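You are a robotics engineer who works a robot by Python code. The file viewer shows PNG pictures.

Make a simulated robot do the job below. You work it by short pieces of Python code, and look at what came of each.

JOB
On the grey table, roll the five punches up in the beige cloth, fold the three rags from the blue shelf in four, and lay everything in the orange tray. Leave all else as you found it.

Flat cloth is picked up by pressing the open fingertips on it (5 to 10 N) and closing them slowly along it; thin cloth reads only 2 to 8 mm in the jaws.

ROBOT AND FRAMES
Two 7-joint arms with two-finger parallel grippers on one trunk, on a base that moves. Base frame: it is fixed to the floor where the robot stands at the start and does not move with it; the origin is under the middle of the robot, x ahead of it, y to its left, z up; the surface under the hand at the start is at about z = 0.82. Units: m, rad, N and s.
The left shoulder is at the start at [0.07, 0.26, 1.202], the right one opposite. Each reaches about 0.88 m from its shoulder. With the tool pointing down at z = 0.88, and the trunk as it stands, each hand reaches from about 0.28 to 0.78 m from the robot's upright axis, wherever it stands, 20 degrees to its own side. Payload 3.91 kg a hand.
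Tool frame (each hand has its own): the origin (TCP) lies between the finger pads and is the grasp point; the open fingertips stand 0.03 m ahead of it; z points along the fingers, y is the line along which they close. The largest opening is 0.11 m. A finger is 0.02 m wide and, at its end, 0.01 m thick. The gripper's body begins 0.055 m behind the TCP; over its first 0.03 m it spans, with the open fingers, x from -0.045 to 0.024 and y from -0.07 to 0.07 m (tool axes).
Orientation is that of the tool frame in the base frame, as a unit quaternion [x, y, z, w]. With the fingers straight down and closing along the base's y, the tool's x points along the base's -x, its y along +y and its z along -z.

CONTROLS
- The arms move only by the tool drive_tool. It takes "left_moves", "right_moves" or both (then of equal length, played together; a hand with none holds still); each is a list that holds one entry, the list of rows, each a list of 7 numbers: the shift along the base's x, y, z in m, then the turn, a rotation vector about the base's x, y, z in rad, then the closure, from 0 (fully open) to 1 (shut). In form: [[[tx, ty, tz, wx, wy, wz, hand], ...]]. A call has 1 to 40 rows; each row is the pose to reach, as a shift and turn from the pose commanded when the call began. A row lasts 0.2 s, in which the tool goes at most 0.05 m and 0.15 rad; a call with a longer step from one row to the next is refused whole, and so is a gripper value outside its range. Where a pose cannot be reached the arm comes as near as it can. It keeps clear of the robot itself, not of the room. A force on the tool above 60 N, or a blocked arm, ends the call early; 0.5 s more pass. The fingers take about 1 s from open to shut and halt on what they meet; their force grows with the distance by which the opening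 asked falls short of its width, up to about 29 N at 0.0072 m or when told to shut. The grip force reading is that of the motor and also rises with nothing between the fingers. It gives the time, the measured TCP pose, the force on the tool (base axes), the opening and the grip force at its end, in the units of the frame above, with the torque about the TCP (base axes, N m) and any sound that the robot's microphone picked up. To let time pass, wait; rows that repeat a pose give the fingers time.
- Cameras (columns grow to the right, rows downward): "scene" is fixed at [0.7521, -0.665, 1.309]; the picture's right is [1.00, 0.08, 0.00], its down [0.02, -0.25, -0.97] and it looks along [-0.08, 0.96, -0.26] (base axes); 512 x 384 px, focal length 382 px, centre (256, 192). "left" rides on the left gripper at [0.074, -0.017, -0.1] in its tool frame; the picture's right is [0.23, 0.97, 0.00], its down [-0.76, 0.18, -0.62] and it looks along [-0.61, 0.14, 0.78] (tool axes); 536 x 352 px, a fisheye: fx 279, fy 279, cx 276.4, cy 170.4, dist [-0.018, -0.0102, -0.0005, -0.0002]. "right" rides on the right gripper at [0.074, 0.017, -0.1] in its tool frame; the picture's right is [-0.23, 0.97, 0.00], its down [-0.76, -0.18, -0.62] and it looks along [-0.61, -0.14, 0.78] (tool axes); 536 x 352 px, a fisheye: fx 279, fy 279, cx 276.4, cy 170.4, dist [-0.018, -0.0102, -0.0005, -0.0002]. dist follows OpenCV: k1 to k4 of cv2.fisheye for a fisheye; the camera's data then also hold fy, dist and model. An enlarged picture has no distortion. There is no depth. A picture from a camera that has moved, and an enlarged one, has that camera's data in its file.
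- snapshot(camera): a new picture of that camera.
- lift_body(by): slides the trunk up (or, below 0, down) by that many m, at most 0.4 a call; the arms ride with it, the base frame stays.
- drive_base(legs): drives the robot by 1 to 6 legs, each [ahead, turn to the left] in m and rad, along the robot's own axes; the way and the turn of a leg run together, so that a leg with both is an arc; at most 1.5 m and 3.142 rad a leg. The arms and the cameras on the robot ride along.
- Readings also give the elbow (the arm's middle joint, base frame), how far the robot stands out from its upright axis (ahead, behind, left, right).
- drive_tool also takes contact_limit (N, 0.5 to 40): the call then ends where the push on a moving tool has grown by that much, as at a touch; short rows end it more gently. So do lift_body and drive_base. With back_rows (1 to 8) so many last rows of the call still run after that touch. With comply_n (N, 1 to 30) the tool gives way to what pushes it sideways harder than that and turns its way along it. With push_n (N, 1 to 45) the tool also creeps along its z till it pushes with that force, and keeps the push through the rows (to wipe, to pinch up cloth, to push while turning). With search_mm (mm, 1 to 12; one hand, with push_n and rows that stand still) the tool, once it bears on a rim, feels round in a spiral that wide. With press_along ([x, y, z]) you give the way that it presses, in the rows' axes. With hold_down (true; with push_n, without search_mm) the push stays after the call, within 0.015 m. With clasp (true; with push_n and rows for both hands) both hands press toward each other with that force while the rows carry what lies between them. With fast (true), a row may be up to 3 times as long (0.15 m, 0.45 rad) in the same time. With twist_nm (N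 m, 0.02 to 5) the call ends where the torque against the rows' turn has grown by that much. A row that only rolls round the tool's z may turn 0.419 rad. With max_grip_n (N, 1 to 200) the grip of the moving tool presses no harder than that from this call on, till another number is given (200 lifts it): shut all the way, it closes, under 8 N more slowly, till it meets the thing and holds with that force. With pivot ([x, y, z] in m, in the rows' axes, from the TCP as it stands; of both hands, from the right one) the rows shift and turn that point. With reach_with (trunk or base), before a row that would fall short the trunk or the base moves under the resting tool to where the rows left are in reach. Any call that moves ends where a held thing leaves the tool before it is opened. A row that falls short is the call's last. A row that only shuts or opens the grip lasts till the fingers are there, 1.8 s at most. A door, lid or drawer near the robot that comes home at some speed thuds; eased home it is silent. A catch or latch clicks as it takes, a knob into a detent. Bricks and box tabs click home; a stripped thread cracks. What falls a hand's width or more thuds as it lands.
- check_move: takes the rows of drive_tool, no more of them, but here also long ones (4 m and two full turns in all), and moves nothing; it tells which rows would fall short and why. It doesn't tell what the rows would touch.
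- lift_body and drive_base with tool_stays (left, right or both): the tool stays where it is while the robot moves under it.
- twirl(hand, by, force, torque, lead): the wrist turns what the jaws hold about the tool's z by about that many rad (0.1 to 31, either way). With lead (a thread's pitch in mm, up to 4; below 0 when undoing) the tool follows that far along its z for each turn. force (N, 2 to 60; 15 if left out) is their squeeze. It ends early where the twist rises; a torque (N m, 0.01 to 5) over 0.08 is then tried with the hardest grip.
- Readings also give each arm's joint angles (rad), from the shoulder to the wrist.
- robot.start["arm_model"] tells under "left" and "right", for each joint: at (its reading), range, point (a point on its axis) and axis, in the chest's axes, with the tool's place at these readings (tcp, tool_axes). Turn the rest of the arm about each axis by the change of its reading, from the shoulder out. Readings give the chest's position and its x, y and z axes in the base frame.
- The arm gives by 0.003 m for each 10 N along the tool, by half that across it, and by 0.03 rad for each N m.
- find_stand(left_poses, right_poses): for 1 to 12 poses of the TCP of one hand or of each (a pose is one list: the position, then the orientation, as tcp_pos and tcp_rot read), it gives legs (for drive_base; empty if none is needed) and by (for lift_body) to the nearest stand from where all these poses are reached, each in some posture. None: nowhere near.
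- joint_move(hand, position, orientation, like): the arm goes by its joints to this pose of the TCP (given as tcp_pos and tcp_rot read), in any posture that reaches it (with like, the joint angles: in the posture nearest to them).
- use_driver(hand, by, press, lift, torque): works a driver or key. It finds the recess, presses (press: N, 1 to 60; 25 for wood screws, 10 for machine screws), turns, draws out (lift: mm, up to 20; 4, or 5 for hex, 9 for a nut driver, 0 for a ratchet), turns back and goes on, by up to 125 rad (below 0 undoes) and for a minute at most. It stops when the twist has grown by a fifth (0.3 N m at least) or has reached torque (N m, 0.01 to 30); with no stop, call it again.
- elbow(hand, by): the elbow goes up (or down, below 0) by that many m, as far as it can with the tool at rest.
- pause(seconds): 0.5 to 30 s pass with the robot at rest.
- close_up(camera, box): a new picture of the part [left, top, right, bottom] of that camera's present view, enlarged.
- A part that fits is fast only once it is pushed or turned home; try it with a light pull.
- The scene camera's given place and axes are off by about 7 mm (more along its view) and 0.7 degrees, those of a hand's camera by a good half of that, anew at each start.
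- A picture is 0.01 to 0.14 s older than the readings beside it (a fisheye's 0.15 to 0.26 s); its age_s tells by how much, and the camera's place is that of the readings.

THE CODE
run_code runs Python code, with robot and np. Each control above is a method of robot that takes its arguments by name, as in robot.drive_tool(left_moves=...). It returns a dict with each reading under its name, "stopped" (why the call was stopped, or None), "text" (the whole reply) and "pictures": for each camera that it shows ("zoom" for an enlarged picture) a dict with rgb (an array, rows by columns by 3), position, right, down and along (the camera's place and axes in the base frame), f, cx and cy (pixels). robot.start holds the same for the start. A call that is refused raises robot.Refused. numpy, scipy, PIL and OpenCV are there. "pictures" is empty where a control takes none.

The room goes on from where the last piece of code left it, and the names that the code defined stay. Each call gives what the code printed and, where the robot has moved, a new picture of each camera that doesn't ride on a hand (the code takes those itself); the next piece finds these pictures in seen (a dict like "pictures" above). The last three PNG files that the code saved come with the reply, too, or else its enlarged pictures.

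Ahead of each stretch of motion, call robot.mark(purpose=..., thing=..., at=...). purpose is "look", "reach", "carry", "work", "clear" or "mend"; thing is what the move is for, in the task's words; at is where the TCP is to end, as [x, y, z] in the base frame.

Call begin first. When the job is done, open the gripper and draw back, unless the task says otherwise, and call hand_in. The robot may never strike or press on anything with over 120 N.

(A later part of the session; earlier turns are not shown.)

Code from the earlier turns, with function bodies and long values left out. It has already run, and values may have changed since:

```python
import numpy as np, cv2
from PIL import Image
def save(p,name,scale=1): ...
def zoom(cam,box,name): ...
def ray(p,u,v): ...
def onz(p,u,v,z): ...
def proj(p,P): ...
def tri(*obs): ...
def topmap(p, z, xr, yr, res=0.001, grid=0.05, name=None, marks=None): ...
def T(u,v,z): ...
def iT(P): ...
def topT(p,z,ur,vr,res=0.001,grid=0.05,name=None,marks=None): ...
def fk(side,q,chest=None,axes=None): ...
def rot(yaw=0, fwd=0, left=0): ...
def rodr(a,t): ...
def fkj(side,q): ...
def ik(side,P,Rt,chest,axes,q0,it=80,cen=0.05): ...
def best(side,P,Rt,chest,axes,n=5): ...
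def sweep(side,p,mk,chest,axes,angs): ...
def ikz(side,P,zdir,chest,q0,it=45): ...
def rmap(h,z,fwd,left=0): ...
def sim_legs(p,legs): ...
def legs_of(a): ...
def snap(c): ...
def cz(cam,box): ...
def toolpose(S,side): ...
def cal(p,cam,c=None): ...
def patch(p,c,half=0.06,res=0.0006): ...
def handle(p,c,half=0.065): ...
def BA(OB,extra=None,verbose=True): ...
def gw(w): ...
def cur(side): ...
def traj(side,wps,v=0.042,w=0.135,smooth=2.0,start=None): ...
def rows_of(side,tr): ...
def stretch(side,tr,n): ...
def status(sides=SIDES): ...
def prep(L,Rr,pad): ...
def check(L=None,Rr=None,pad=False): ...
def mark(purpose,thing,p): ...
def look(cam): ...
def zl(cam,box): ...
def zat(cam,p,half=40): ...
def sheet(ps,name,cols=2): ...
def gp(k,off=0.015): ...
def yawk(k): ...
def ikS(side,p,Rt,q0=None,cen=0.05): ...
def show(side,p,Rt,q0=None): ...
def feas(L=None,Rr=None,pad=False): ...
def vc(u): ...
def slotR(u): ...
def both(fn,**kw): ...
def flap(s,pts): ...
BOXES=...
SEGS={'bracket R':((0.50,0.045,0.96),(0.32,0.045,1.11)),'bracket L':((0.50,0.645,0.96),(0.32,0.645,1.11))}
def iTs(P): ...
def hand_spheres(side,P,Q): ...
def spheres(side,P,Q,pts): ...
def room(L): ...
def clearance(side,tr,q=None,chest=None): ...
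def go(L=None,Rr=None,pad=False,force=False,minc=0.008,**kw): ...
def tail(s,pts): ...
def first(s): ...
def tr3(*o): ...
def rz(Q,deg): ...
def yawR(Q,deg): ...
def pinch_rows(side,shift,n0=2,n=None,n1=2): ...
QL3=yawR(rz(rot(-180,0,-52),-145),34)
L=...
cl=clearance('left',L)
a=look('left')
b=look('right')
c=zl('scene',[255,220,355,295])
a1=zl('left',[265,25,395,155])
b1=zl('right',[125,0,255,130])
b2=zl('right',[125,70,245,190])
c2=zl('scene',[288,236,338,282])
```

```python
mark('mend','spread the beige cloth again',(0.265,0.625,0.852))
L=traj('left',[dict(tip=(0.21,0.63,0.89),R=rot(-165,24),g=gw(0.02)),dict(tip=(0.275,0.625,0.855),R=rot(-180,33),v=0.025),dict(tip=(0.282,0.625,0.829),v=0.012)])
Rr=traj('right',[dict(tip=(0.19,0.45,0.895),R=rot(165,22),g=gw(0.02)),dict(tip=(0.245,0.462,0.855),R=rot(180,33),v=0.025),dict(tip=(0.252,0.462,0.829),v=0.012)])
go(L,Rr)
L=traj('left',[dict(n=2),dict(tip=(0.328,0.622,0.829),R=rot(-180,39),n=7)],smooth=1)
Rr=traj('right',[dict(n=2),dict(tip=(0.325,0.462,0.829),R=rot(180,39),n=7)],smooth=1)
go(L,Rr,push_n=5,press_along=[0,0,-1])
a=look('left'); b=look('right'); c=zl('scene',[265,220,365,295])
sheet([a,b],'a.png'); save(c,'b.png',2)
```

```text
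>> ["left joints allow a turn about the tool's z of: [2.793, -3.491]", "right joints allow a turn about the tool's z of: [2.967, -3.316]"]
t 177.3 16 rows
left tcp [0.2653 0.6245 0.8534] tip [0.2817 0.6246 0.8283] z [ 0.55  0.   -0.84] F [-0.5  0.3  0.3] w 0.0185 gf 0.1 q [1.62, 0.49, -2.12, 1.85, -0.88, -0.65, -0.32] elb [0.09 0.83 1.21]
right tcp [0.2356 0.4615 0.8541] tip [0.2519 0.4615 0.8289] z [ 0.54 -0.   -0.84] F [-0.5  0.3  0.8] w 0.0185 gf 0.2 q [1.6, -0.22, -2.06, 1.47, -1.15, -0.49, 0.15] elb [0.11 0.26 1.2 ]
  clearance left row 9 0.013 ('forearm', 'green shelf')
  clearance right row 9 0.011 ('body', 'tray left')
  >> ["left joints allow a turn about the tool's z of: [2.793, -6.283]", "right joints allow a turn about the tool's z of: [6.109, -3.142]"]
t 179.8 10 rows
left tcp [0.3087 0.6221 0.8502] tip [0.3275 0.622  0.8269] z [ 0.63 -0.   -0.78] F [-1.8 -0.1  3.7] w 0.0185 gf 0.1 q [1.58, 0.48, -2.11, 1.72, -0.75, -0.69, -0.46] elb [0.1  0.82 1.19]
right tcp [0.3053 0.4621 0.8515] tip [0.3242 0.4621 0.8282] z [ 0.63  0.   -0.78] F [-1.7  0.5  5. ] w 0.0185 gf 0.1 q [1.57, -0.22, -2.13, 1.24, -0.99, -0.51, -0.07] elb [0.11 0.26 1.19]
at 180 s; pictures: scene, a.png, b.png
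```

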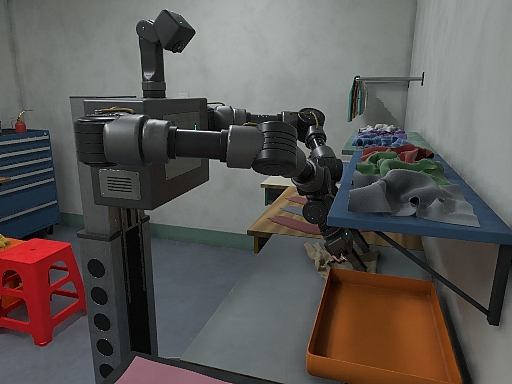

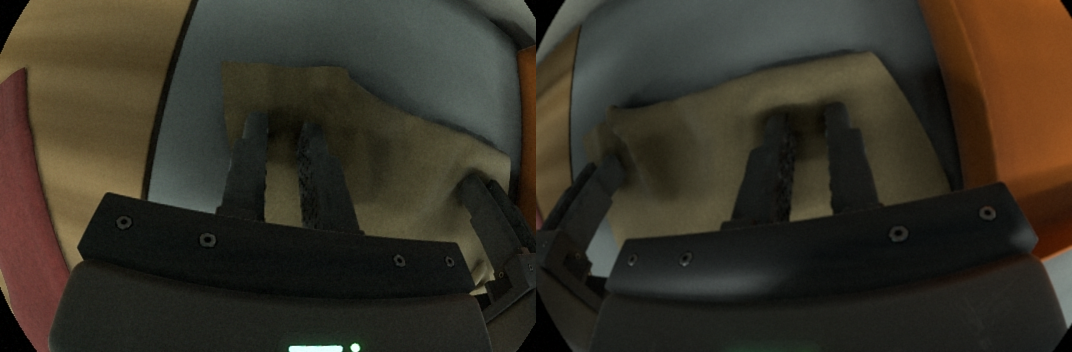

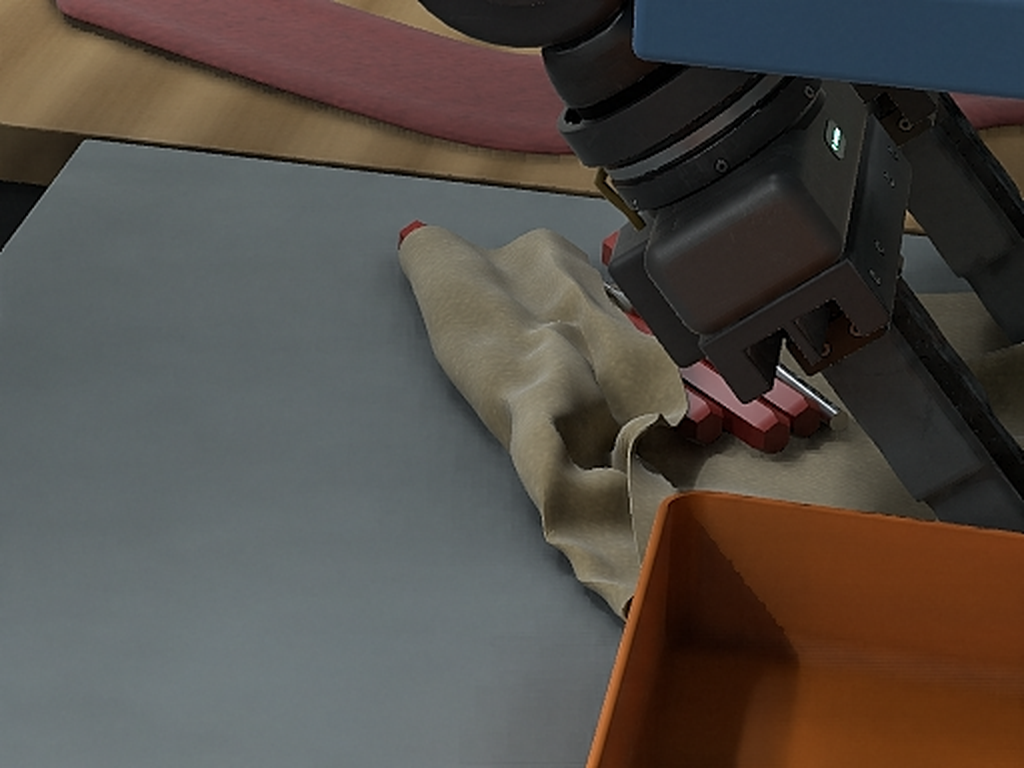

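```python
mark('mend','near corners of the beige cloth',(0.15,0.625,0.93))
L=traj('left',[dict(tip=(0.312,0.623,0.855),v=0.015),dict(tip=(0.23,0.625,0.885),R=rot(-160,24),v=0.03),dict(tip=(0.135,0.615,0.90),R=rot(-110,0),g=gw(0.03))])
Rr=traj('right',[dict(tip=(0.308,0.462,0.858),v=0.015),dict(tip=(0.23,0.455,0.89),R=rot(160,24),v=0.03),dict(tip=(0.15,0.445,0.91),R=rot(110,3),g=gw(0.03))])
go(L,Rr)
a=look('left'); b=look('right'); c=zl('scene',[290,230,350,280])
save(a,'a.png',2); save(b,'b.png',2); save(c,'c.png',2)
```

```text
clearance left row 0 0.014 ('forearm', 'green shelf')
  clearance right row 0 0.013 ('body', 'tray left')
  >> ["left joints allow a turn about the tool's z of: [4.189, -1.745]", "right joints allow a turn about the tool's z of: [1.571, -4.538]"]
t 183.2 15 rows
left tcp [0.1354 0.6148 0.9278] tip [0.1355 0.615  0.8978] z [ 0.    0.01 -1.  ] F [-0.1  0.3  0.1] w 0.0304 gf 0.0 q [1.81, 0.51, -1.96, 2.07, -1.24, 0.05, 1.18] elb [0.09 0.83 1.27]
right tcp [0.1495 0.445  0.9377] tip [0.1511 0.4451 0.9077] z [ 0.06  0.   -1.  ] F [-0.2 -0.   0.5] w 0.0304 gf 0.0 q [1.79, -0.1, -1.88, 1.64, -1.23, 0.14, 1.39] elb [0.11 0.22 1.27]
at 183 s; pictures: scene, a.png, b.png, c.png
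```

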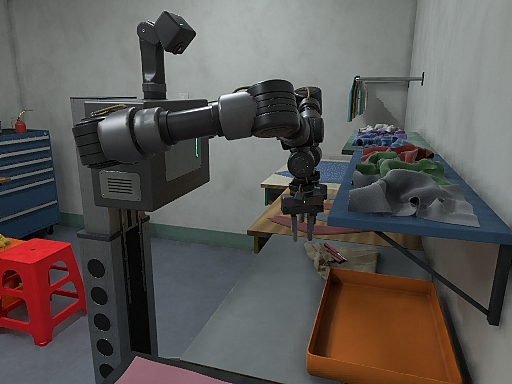

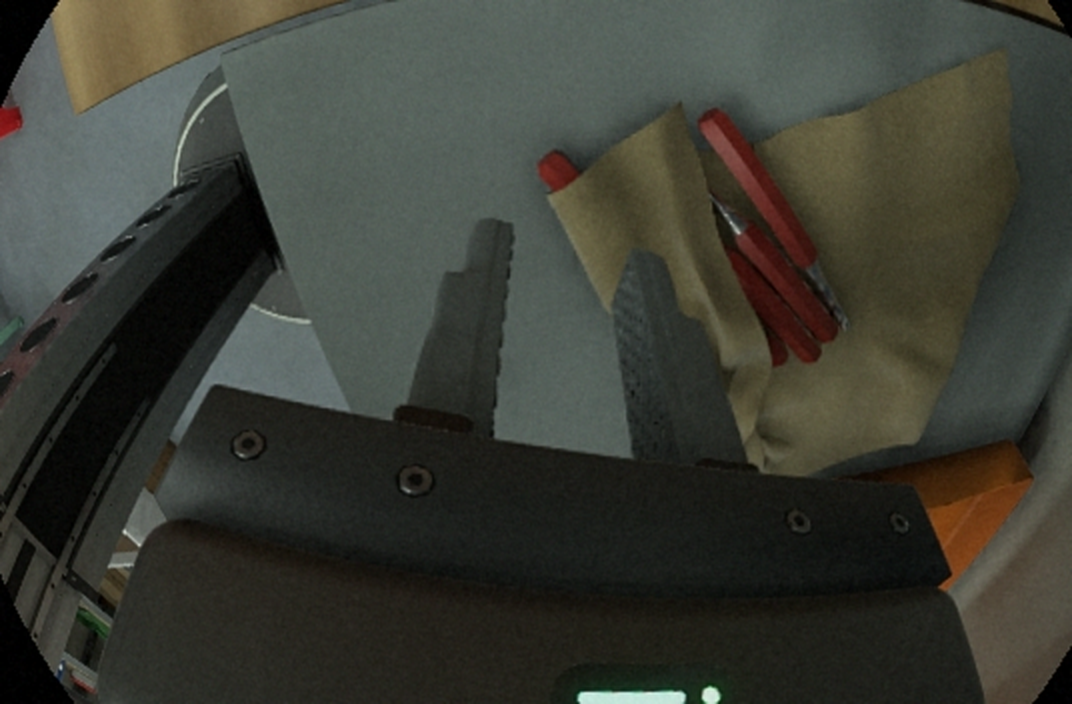

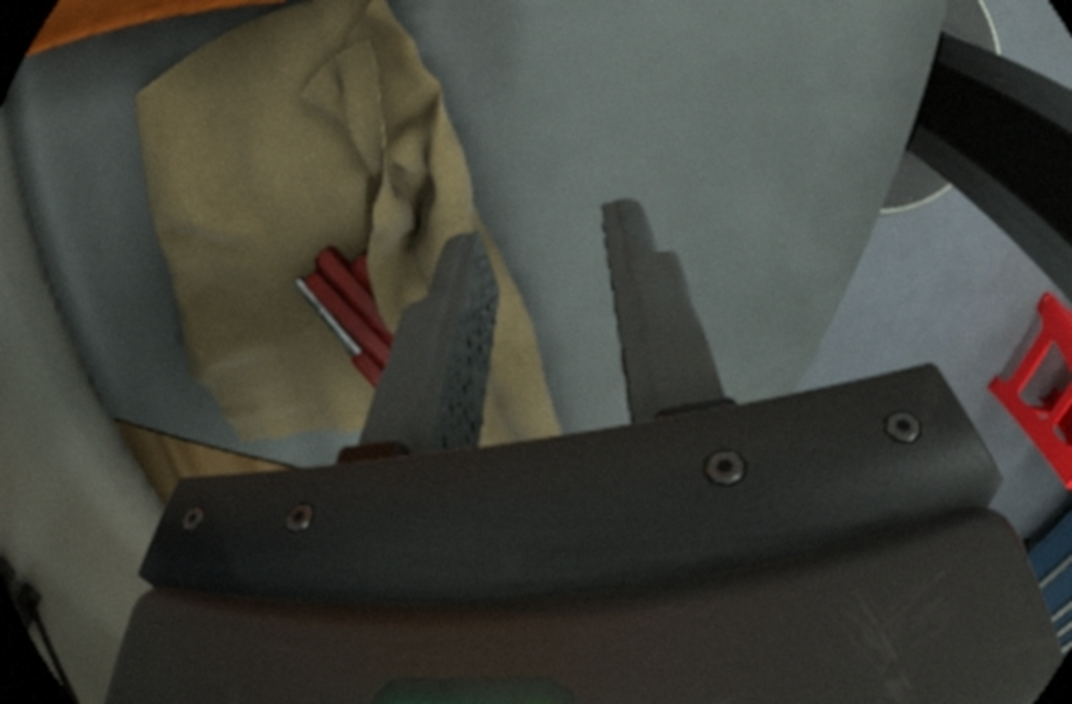

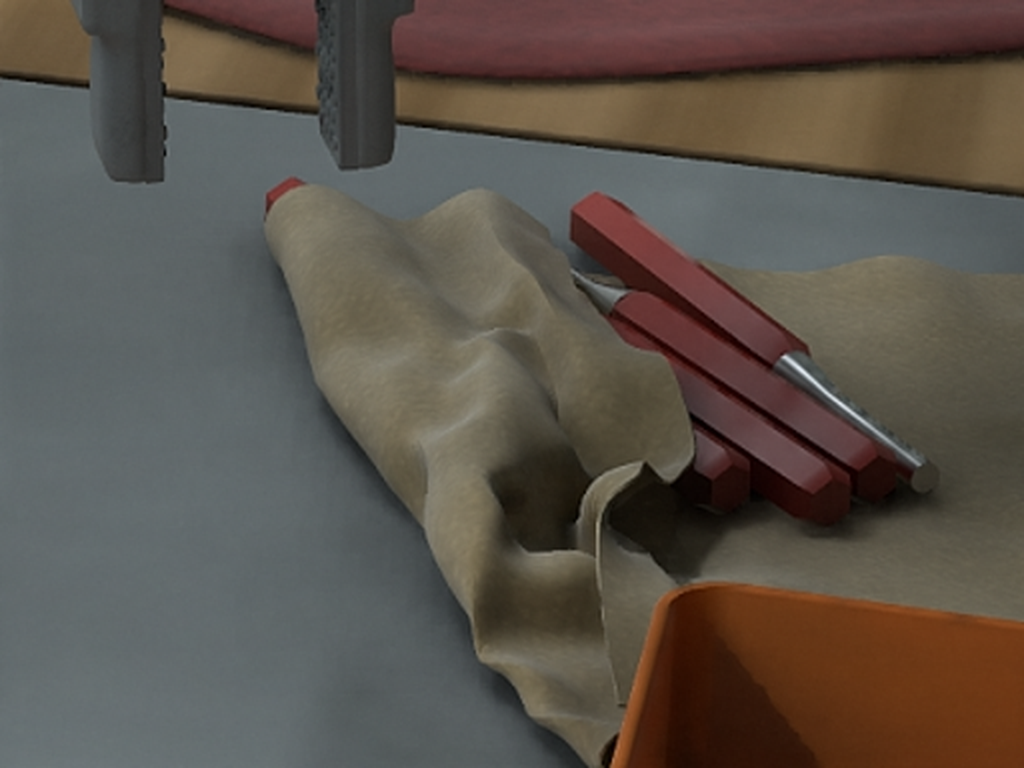

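```python
b1=zl('right',[140,0,250,125]); a1=zl('left',[265,35,385,150]); sheet([a1,b1],'a.png')
print('right corner',tr3((b,372/2,42/2),(c,620/2,705/2)))
print('apex',tr3((b,378/2,178/2),(c,645/2,463/2)))
print('left corner',tr3((a,682/2,102/2),(c,548/2,225/2)),[np.round(iT(onz(a,682/2,102/2,z)),3) for z in (0.822,0.83)])
print('sleeve rod end',np.round(iT(onz(a,553/2,163/2,0.828)),3),'front L handle end',np.round(iT(onz(a,712/2,120/2,0.828)),3))
sheet([topT(a,0.826,(0.08,0.38),(0.38,0.68),res=0.0006,grid=0.02),topT(b,0.826,(0.08,0.38),(0.38,0.68),res=0.0006,grid=0.02)],'b.png')
```

```text
right corner (array([0.229 , 0.4078, 0.8267]), array([0.3, 0.3]))
apex (array([0.2226, 0.4582, 0.8482]), array([3.7, 3.7]))
left corner (array([0.185 , 0.6362, 0.8213]), array([1.5, 1.5])) [array([0.183, 0.636, 0.822]), array([0.182, 0.638, 0.83 ])]
sleeve rod end [0.132 0.618 0.828] front L handle end [0.193 0.63  0.828]
at 183 s; pictures: a.png, b.png
```

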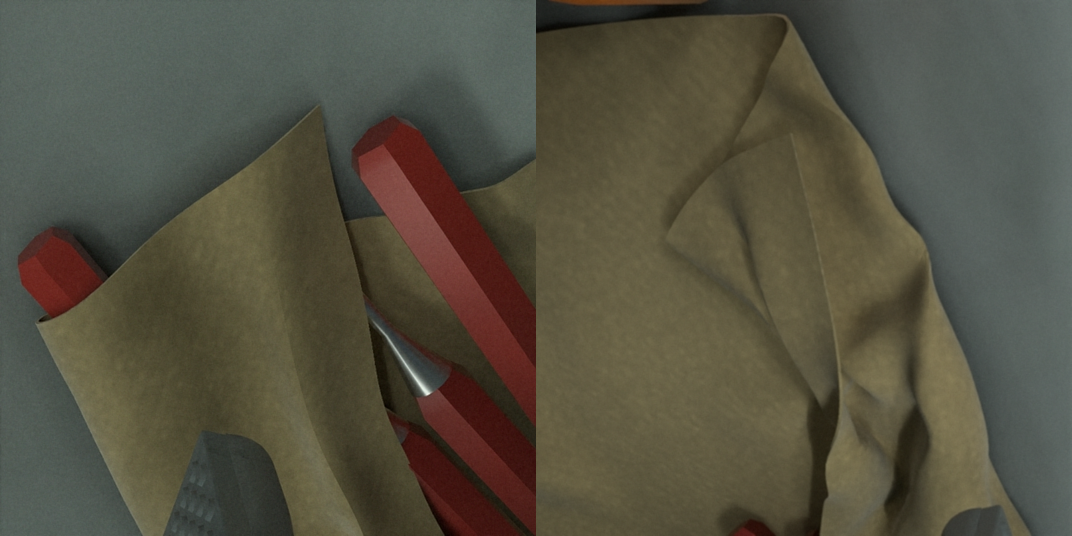

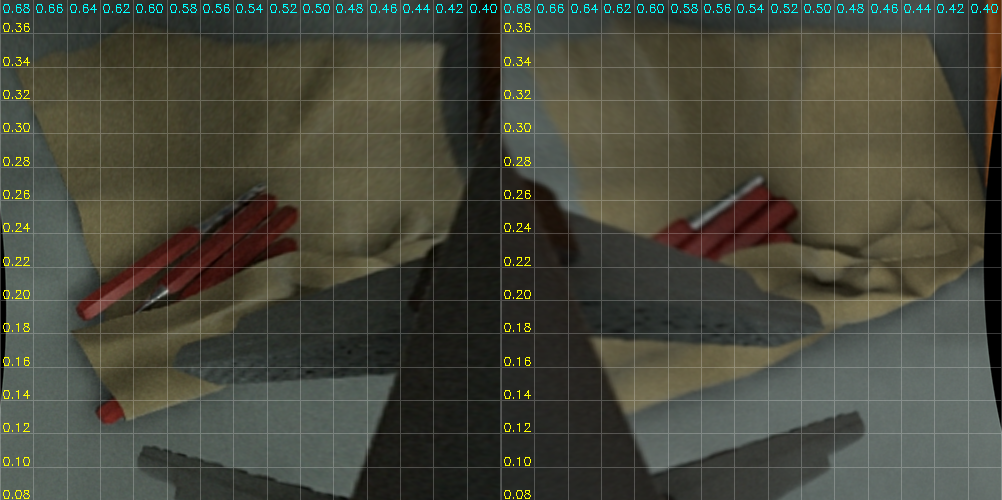

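```python
print('hump',[np.round(iT(onz(c,480/2,190/2,z)),3) for z in (0.832,0.836,0.84)],[np.round(iT(onz(a1,235,190,z)),3) for z in (0.832,0.836,0.84)])
print('hem',[np.round(iT(onz(c,598/2,530/2,z)),3) for z in (0.835,0.84,0.845)],[np.round(iT(onz(b1,838-536,370,z)),3) for z in (0.835,0.84,0.845)])
mark('mend','near corners of the beige cloth',(0.164,0.615,0.858))
L=traj('left',[dict(tip=(0.163,0.616,0.86),R=rot(-78),g=gw(0.026),v=0.015),dict(tip=(0.164,0.615,0.846),v=0.012)])
Rr=traj('right',[dict(tip=(0.218,0.448,0.875),R=rot(98,10),g=gw(0.028),v=0.02),dict(tip=(0.225,0.448,0.856),v=0.012)])
go(L,Rr)
a2=zat('left',(0.165,0.615,0.832),60); b2=zat('right',(0.225,0.448,0.84),60); c2=zl('scene',[290,230,350,280])
sheet([a2,b2],'a.png'); save(c2,'c.png',2)
```

```text
hump [array([0.173, 0.626, 0.832]), array([0.174, 0.616, 0.836]), array([0.175, 0.606, 0.84 ])] [array([0.167, 0.627, 0.832]), array([0.166, 0.628, 0.836]), array([0.166, 0.63 , 0.84 ])]
hem [array([0.218, 0.46 , 0.835]), array([0.219, 0.449, 0.84 ]), array([0.22 , 0.438, 0.845])] [array([0.221, 0.452, 0.835]), array([0.219, 0.45 , 0.84 ]), array([0.217, 0.448, 0.845])]
  >> ["left joints allow a turn about the tool's z of: [4.712, -1.396]", "right joints allow a turn about the tool's z of: [1.745, -4.712]"]
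t 185.3 8 rows
left tcp [0.1636 0.6157 0.8756] tip [0.1636 0.6154 0.8456] z [ 0.   -0.01 -1.  ] F [-0.3  0.3 -0.1] w 0.0275 gf 0.0 q [1.68, 0.49, -1.98, 1.9, -1.2, -0.02, 1.59] elb [0.09 0.83 1.23]
right tcp [0.2193 0.4483 0.886 ] tip [0.2245 0.4481 0.8564] z [ 0.17 -0.   -0.99] F [-0.2  0.2  0.8] w 0.0273 gf 0.0 q [1.68, -0.15, -1.97, 1.37, -1.18, 0.02, 1.4] elb [0.12 0.24 1.23]
at 185 s; pictures: scene, a.png, c.png
```

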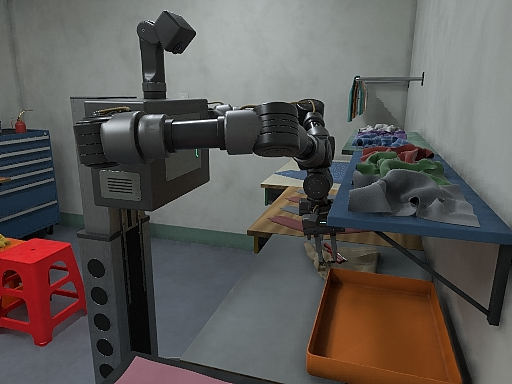

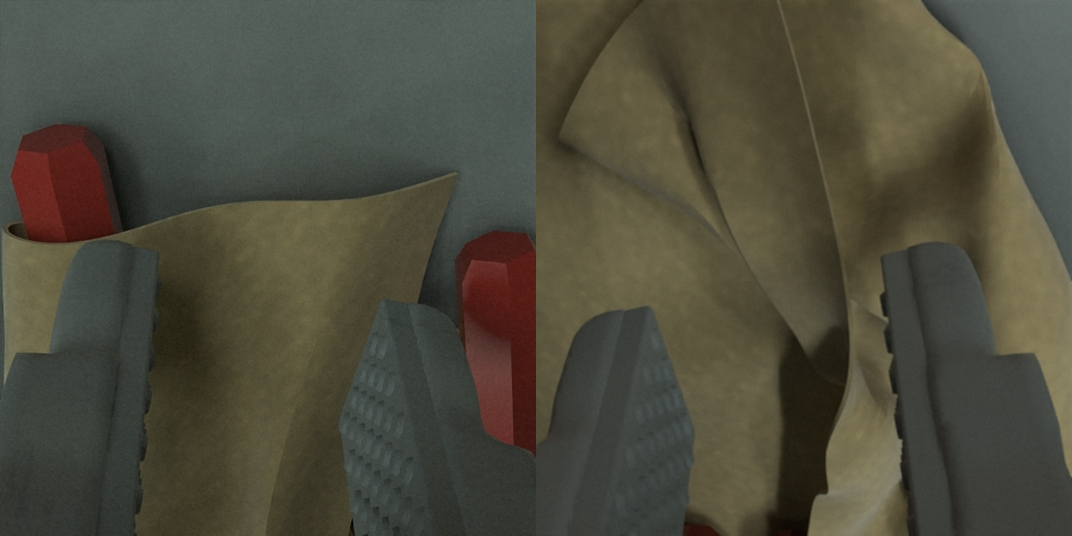

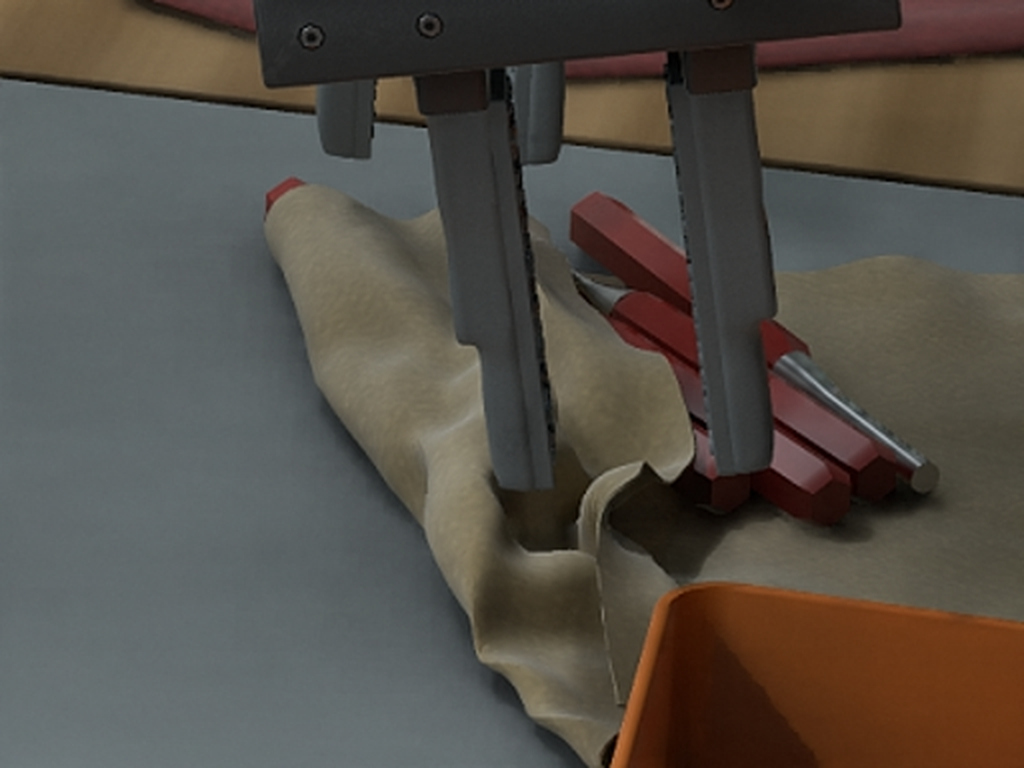

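```python
L=traj('left',[dict(tip=(0.1655,0.6265,0.838),R=rot(-77),g=gw(0.019),v=0.008),dict(tip=(0.1655,0.6265,0.8235),v=0.008)])
Rr=traj('right',[dict(tip=(0.223,0.449,0.836),v=0.01),dict(tip=(0.222,0.449,0.836),g=gw(0.004),n=3),dict(g=1.0,n=0.3)],smooth=0.7)
go(L,Rr,pad=True)
go(pinch_rows('left',(0,0)),push_n=6)
a2=zat('left',(0.165,0.625,0.828),55); b2=zat('right',(0.222,0.448,0.84),55); c2=zl('scene',[290,230,350,280])
sheet([a2,b2],'a.png'); save(c2,'c.png',2); status()
```

```text
>> ["left joints allow a turn about the tool's z of: [4.712, -1.396]", "right joints allow a turn about the tool's z of: [1.745, -4.712]"]
t 191.9 7 rows
left tcp [0.1664 0.6264 0.8544] tip [0.1664 0.6264 0.8244] z [-0.  0. -1.] F [-0.2  0.3  1.7] w 0.0185 gf 0.0 q [1.64, 0.5, -1.99, 1.86, -1.18, -0.05, 1.56] elb [0.09 0.83 1.21]
right tcp [0.2174 0.4487 0.8653] tip [0.2225 0.4485 0.8357] z [ 0.17 -0.   -0.99] F [-0.3  0.   0.9] w 0.0017 gf 12.2 q [1.64, -0.16, -1.99, 1.35, -1.16, -0.01, 1.4] elb [0.12 0.24 1.22]
  >> ["left joints allow a turn about the tool's z of: [4.712, -1.396]"]
t 194.5 8 rows
left tcp [0.1664 0.6256 0.8538] tip [0.1664 0.6257 0.8238] z [ 0.  0. -1.] F [-0.8  0.6  5.9] w 0.0017 gf 29.1 q [1.64, 0.5, -1.99, 1.86, -1.18, -0.05, 1.56] elb [0.09 0.83 1.21]
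left tcp [0.1664 0.6256 0.8538] tip [0.1664 0.6257 0.8238] z [ 0.  0. -1.] F [-0.8  0.6  5.9] w 0.0017 gf 29.1 q [1.64, 0.5, -1.99, 1.86, -1.18, -0.05, 1.56] elb [0.09 0.83 1.21]
right tcp [0.2171 0.4486 0.8655] tip [0.2222 0.4485 0.8359] z [ 0.17 -0.   -0.99] F [-0.1  0.1  0.8] w 0.0017 gf 12.6 q [1.64, -0.16, -1.99, 1.35, -1.16, -0.01, 1.4] elb [0.12 0.24 1.22]
at 195 s; pictures: scene, a.png, c.png
```

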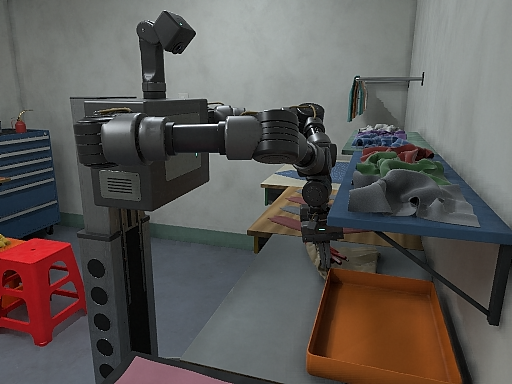

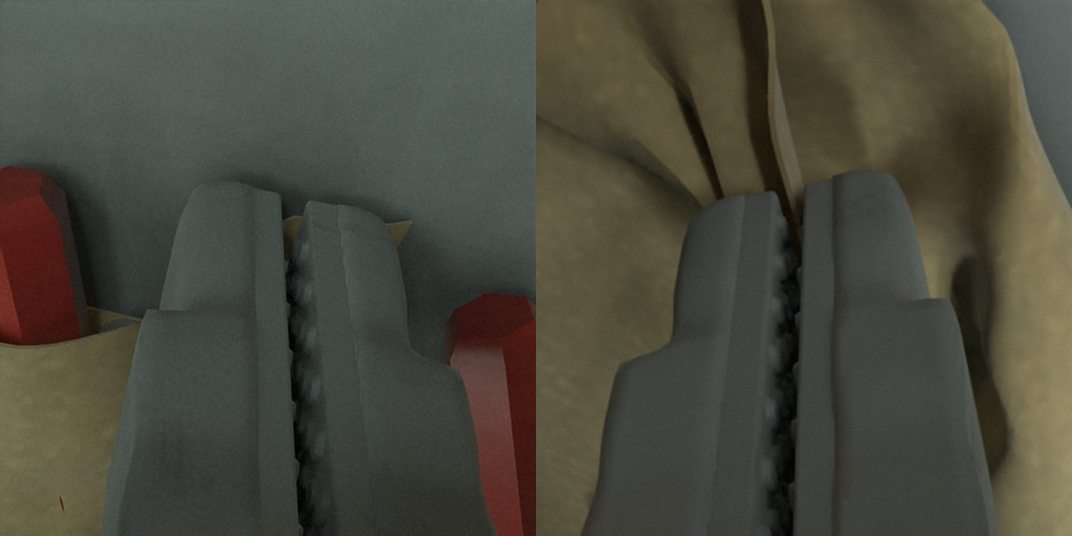

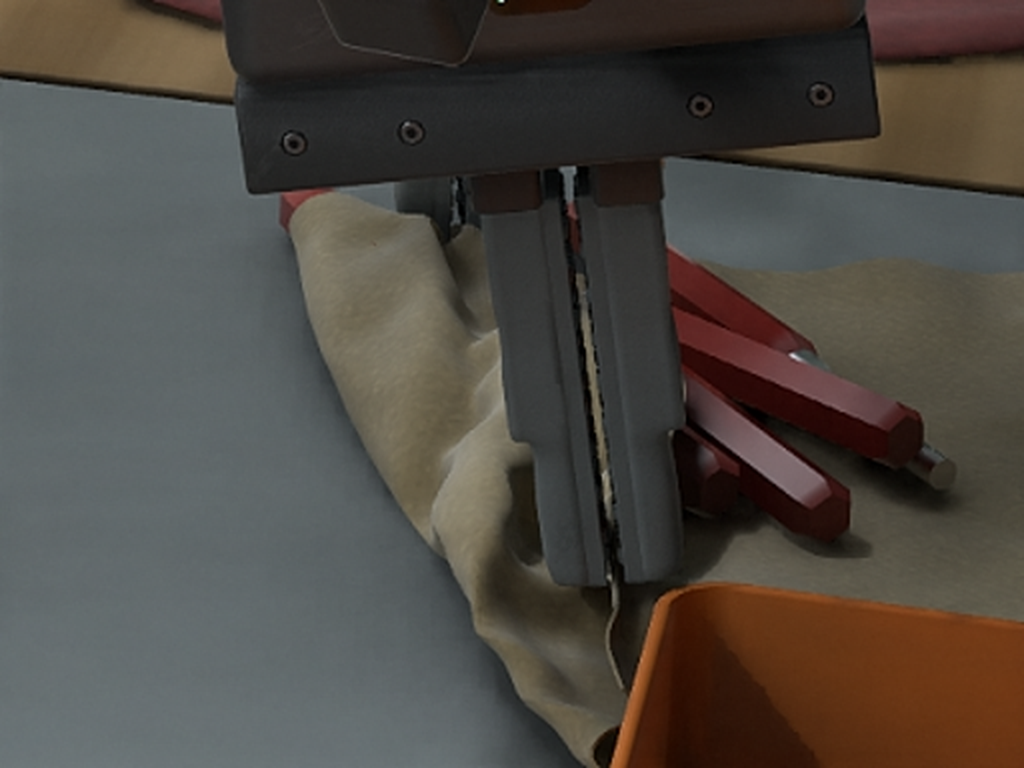

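```python
mark('mend','open the near flap of the beige cloth',(0.05,0.648,0.862))
L=traj('left',[dict(tip=(0.164,0.627,0.832),v=0.003),dict(tip=(0.150,0.628,0.850),v=0.008)])
Rr=traj('right',[dict(tip=(0.195,0.449,0.858),R=rot(96,5),v=0.008)])
go(L,Rr)
a2=zat('left',(0.16,0.61,0.83),75); b2=zat('right',(0.21,0.46,0.835),75); c2=zl('scene',[280,225,350,280])
sheet([a2,b2],'a.png'); save(c2,'c.png',2)
```

```text
>> ["left joints allow a turn about the tool's z of: [4.712, -1.396]", "right joints allow a turn about the tool's z of: [1.571, -4.712]"]
t 196.5 8 rows
left tcp [0.1495 0.6279 0.8781] tip [0.1495 0.6281 0.8481] z [ 0.  0. -1.] F [-0.4  0.1 -0.1] w 0.0017 gf 28.8 q [1.7, 0.53, -1.96, 1.97, -1.23, -0.03, 1.64] elb [0.09 0.84 1.23]
right tcp [0.1921 0.449  0.888 ] tip [0.1949 0.4489 0.8581] z [ 0.09 -0.   -1.  ] F [-0.   0.1  0.5] w 0.0017 gf 12.6 q [1.7, -0.14, -1.95, 1.44, -1.2, 0.09, 1.48] elb [0.12 0.23 1.23]
at 197 s; pictures: scene, a.png, c.png
```

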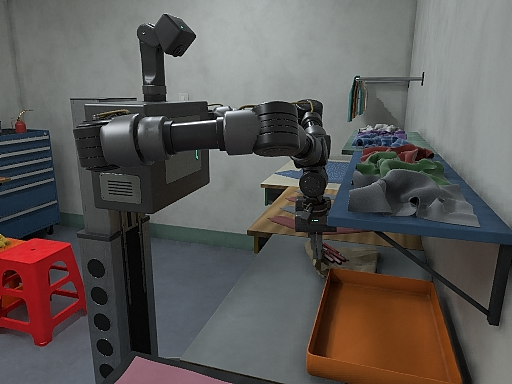

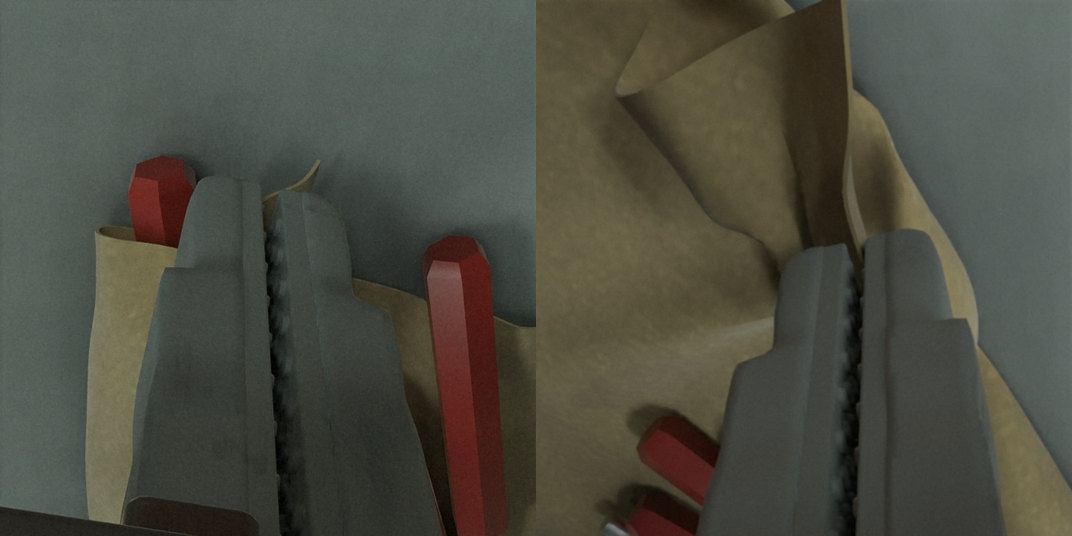

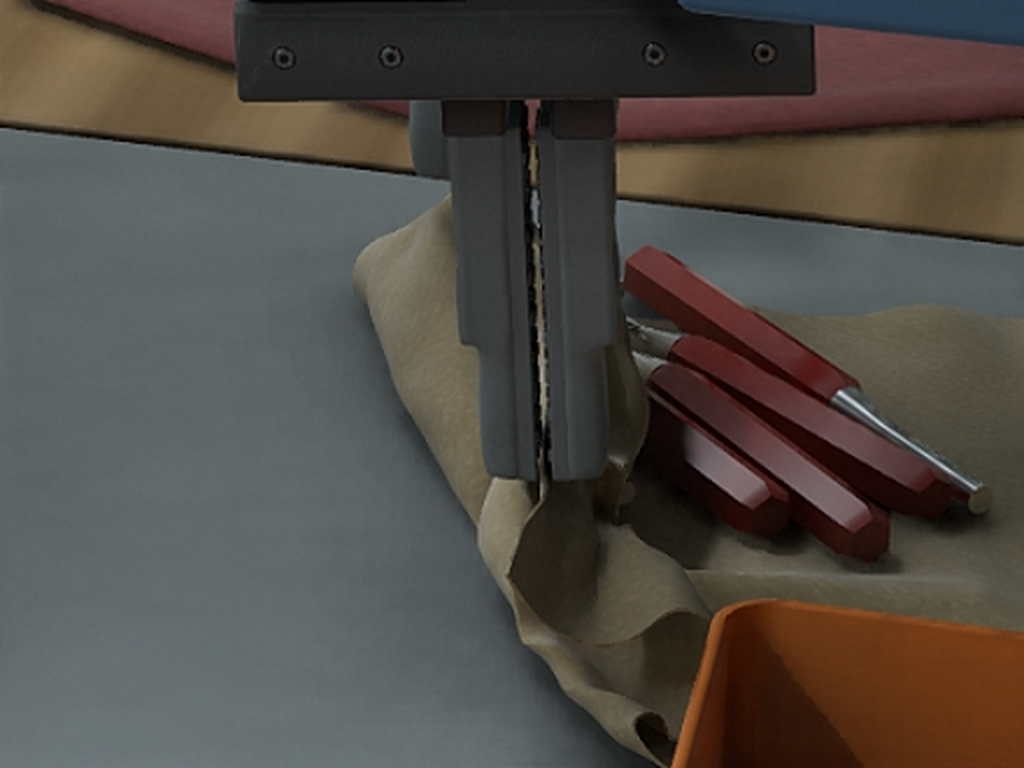

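```python
L=traj('left',[dict(tip=(0.125,0.634,0.858),R=rot(-82),v=0.008),dict(tip=(0.09,0.645,0.846),R=rot(-88),v=0.008),dict(tip=(0.062,0.652,0.829),R=rot(-90),v=0.008)])
Rr=traj('right',[dict(tip=(0.15,0.450,0.866),R=rot(93,0),v=0.014),dict(tip=(0.09,0.453,0.85),R=rot(90),v=0.014),dict(tip=(0.05,0.457,0.83),v=0.012)])
go(L,Rr)
a=look('left'); b=look('right'); c=zl('scene',[255,220,365,300])
sheet([topT(a,0.824,(0.0,0.38),(0.42,0.70),res=0.0006,grid=0.02),topT(b,0.824,(0.0,0.38),(0.37,0.65),res=0.0006,grid=0.02)],'a.png'); save(c,'b.png',2)
```

```text
>> ["left joints allow a turn about the tool's z of: [4.538, -1.396]", "right joints allow a turn about the tool's z of: [1.047, -4.538]"]
t 199.8 15 rows
left tcp [0.0621 0.6528 0.8588] tip [0.0621 0.6527 0.8288] z [-0.   -0.01 -1.  ] F [ 0.5 -0.4  0. ] w 0.0017 gf 28.5 q [1.65, 0.63, -1.99, 2.29, -1.24, -0.19, 1.62] elb [0.07 0.87 1.2 ]
right tcp [0.0502 0.4571 0.8595] tip [0.0502 0.4572 0.8295] z [-0.  0. -1.] F [0.4 0.2 0.6] w 0.0017 gf 12.3 q [1.64, -0.18, -1.91, 1.84, -1.21, -0.02, 2.0] elb [0.12 0.25 1.21]
at 200 s; pictures: scene, a.png, b.png
```

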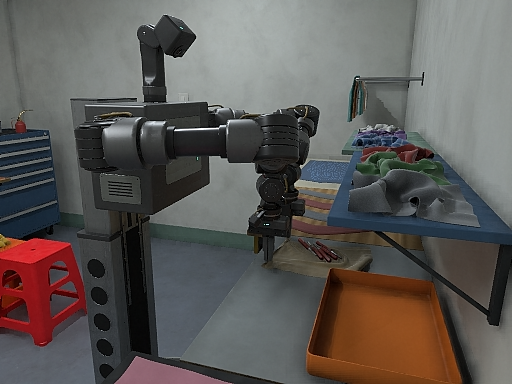

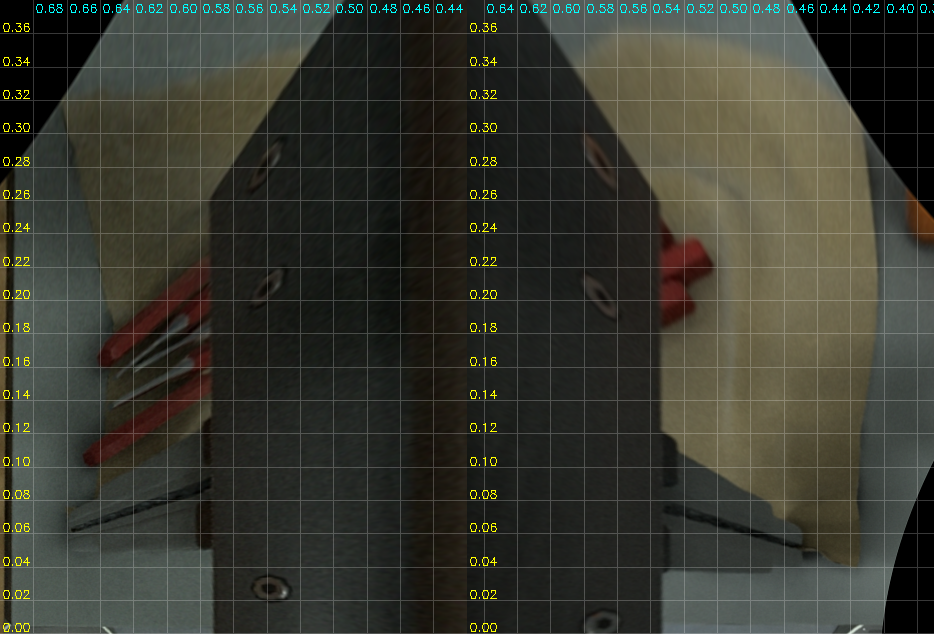

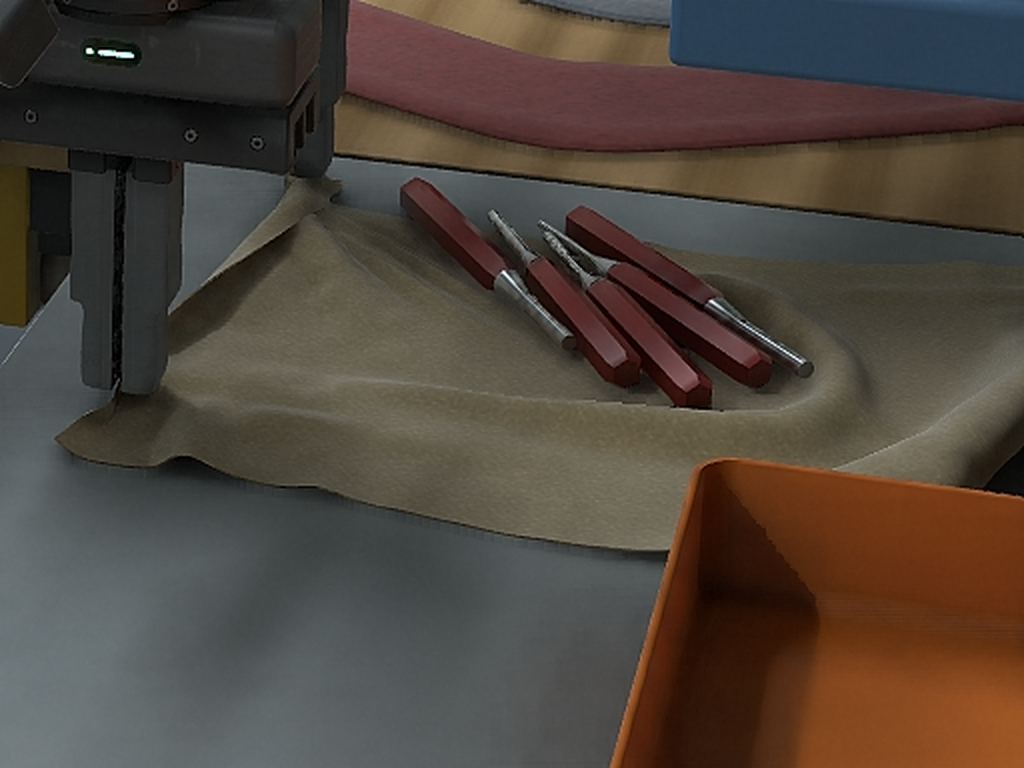

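```python
status()
print(BOXES); print(SEGS)
```

```text
left tcp [0.0621 0.6528 0.8588] tip [0.0621 0.6527 0.8288] z [-0.   -0.01 -1.  ] F [ 0.5 -0.4  0. ] w 0.0017 gf 28.5 q [1.65, 0.63, -1.99, 2.29, -1.24, -0.19, 1.62] elb [0.07 0.87 1.2 ]
right tcp [0.0502 0.4571 0.8595] tip [0.0502 0.4572 0.8295] z [-0.  0. -1.] F [0.4 0.2 0.6] w 0.0017 gf 12.3 q [1.64, -0.18, -1.91, 1.84, -1.21, -0.02, 2.0] elb [0.12 0.25 1.21]
{'blue shelf': ((0.258, 0.0, 1.108), (0.53, 0.69, 1.13)), 'green shelf': ((0.222, 0.7, 1.113), (0.53, 1.5, 1.137)), 'wall': ((0.51, -2, 0), (1, 3, 3)), 'table': ((0.0, 0.0, 0.7), (0.52, 0.7, 0.82)), 'left table': ((-0.1, 0.7, 0.7), (0.52, 1.5, 0.822)), 'right table': ((-0.1, -0.7, 0.7), (0.52, 0.0, 0.824)), 'tray front': ((0.232, 0.025, 0.82), (0.238, 0.385, 0.877)), 'tray left': ((0.232, 0.379, 0.82), (0.495, 0.385, 0.877)), 'tray right': ((0.232, 0.025, 0.82), (0.495, 0.031, 0.877)), 'tray back': ((0.488, 0.025, 0.82), (0.495, 0.385, 0.877))}
{'bracket R': ((0.5, 0.045, 0.96), (0.32, 0.045, 1.11)), 'bracket L': ((0.5, 0.645, 0.96), (0.32, 0.645, 1.11))}
at 200 s; pictures: none, as the robot has not moved
```

```python
ps=look('scene'); pl=look('left'); pr=look('right')
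z=zat('scene',(0.18,0.53,0.83),60)
save(z,'a.png'); sheet([pl,pr],'b.png',cols=1)
im=Image.open('b.png'); im.resize((im.width*2,im.height*2),Image.LANCZOS).save('b.png')
save(ps,'c.png',2)
```

```text
at 200 s; pictures: a.png, b.png, c.png
```

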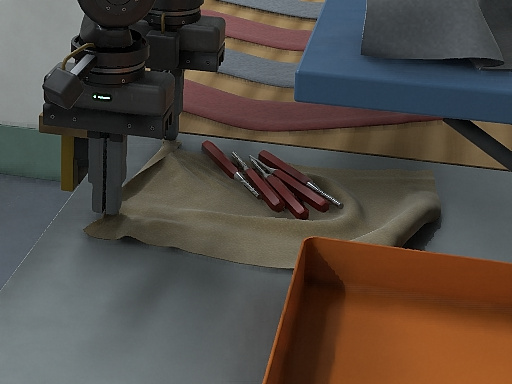

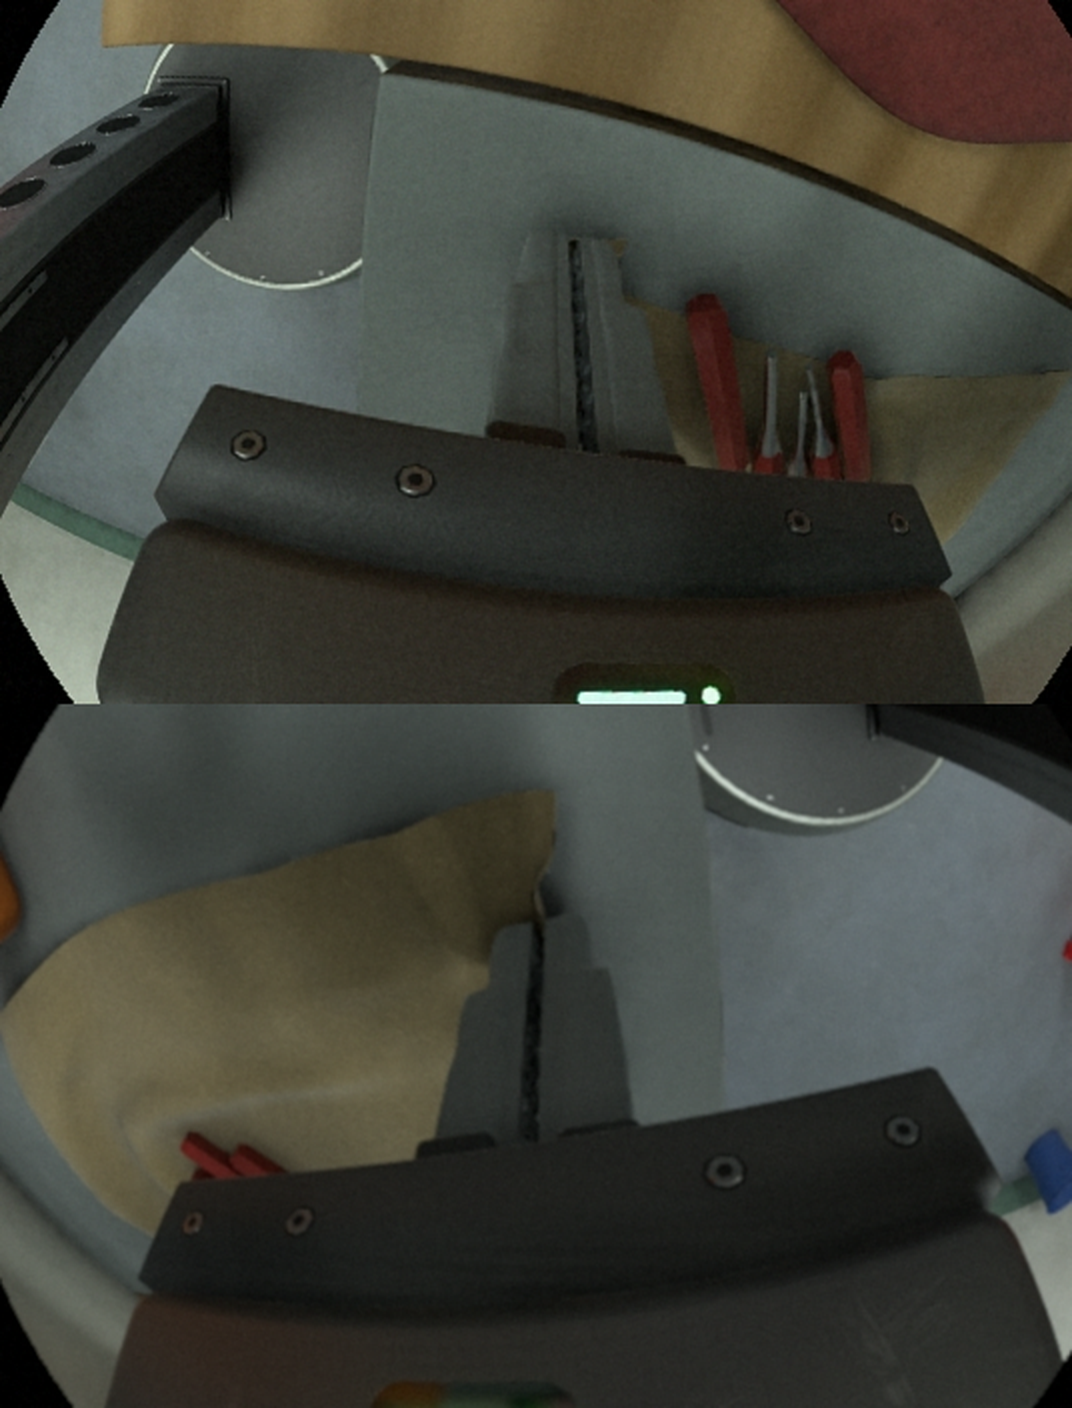

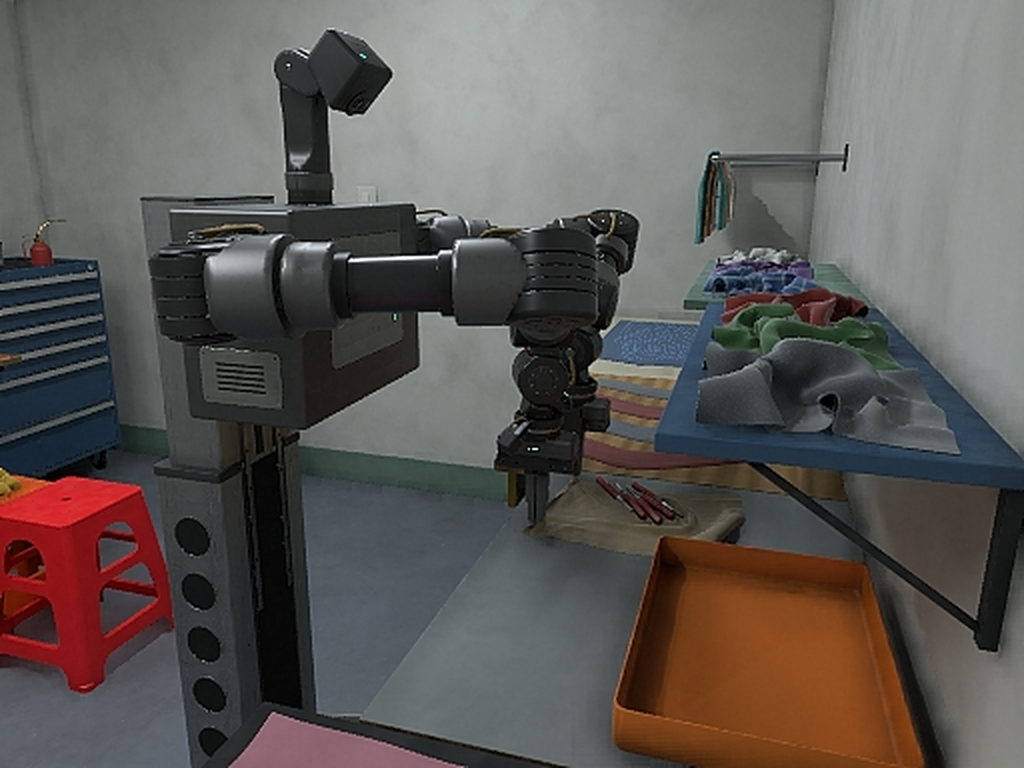

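```python
print([ (j['range']) for j in robot.start['arm_model']['left']['joints']] if 'joints' in robot.start['arm_model']['left'] else robot.start['arm_model']['left'].keys())
mark('mend','punches',(0.11,0.61,0.93))
L=traj('left',[dict(tip=(0.0621,0.6527,0.829),g=gw(0.016),n=2),dict(tip=(0.060,0.6527,0.85),n=2),dict(tip=(0.11,0.61,0.90),R=rot(-90),g=gw(0.028))],smooth=1.5)
Rr=traj('right',[dict(tip=(0.0502,0.4572,0.8295),g=gw(0.016),n=2),dict(tip=(0.048,0.4572,0.85),n=2),dict(tip=(0.04,0.35,0.90),g=gw(0.025))],smooth=1.5)
go(L,Rr,pad=True)
pl=look('left'); pr=look('right'); ps=zat('scene',(0.18,0.53,0.83),50)
a=topT(pl,0.829,(0.0,0.38),(0.38,0.70),res=0.0005,name='a.png')
save(ps,'b.png',2); save(pr,'c.png',2)
```

```text
dict_keys(['at', 'range', 'point', 'axis', 'slides', 'tcp', 'tool_axes'])
  >> ["left joints allow a turn about the tool's z of: [4.538, -1.396]", "right joints allow a turn about the tool's z of: [0.873, -5.061]"]
t 207.5 9 rows
left tcp [0.1104 0.6093 0.9295] tip [0.1104 0.6094 0.8995] z [-0.    0.01 -1.  ] F [-0.7 -0.   0.1] w 0.0292 gf 0.1 q [1.83, 0.5, -1.95, 2.17, -1.24, 0.05, 1.63] elb [0.08 0.83 1.27]
right tcp [0.0398 0.3497 0.9306] tip [0.0398 0.3499 0.9006] z [-0.    0.01 -1.  ] F [-0.2  0.2  0.6] w 0.0246 gf 0.0 q [1.84, 0.1, -1.89, 2.24, -1.17, 0.04, 2.1] elb [0.12 0.15 1.29]
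at 207 s; pictures: scene, a.png, b.png, c.png
```

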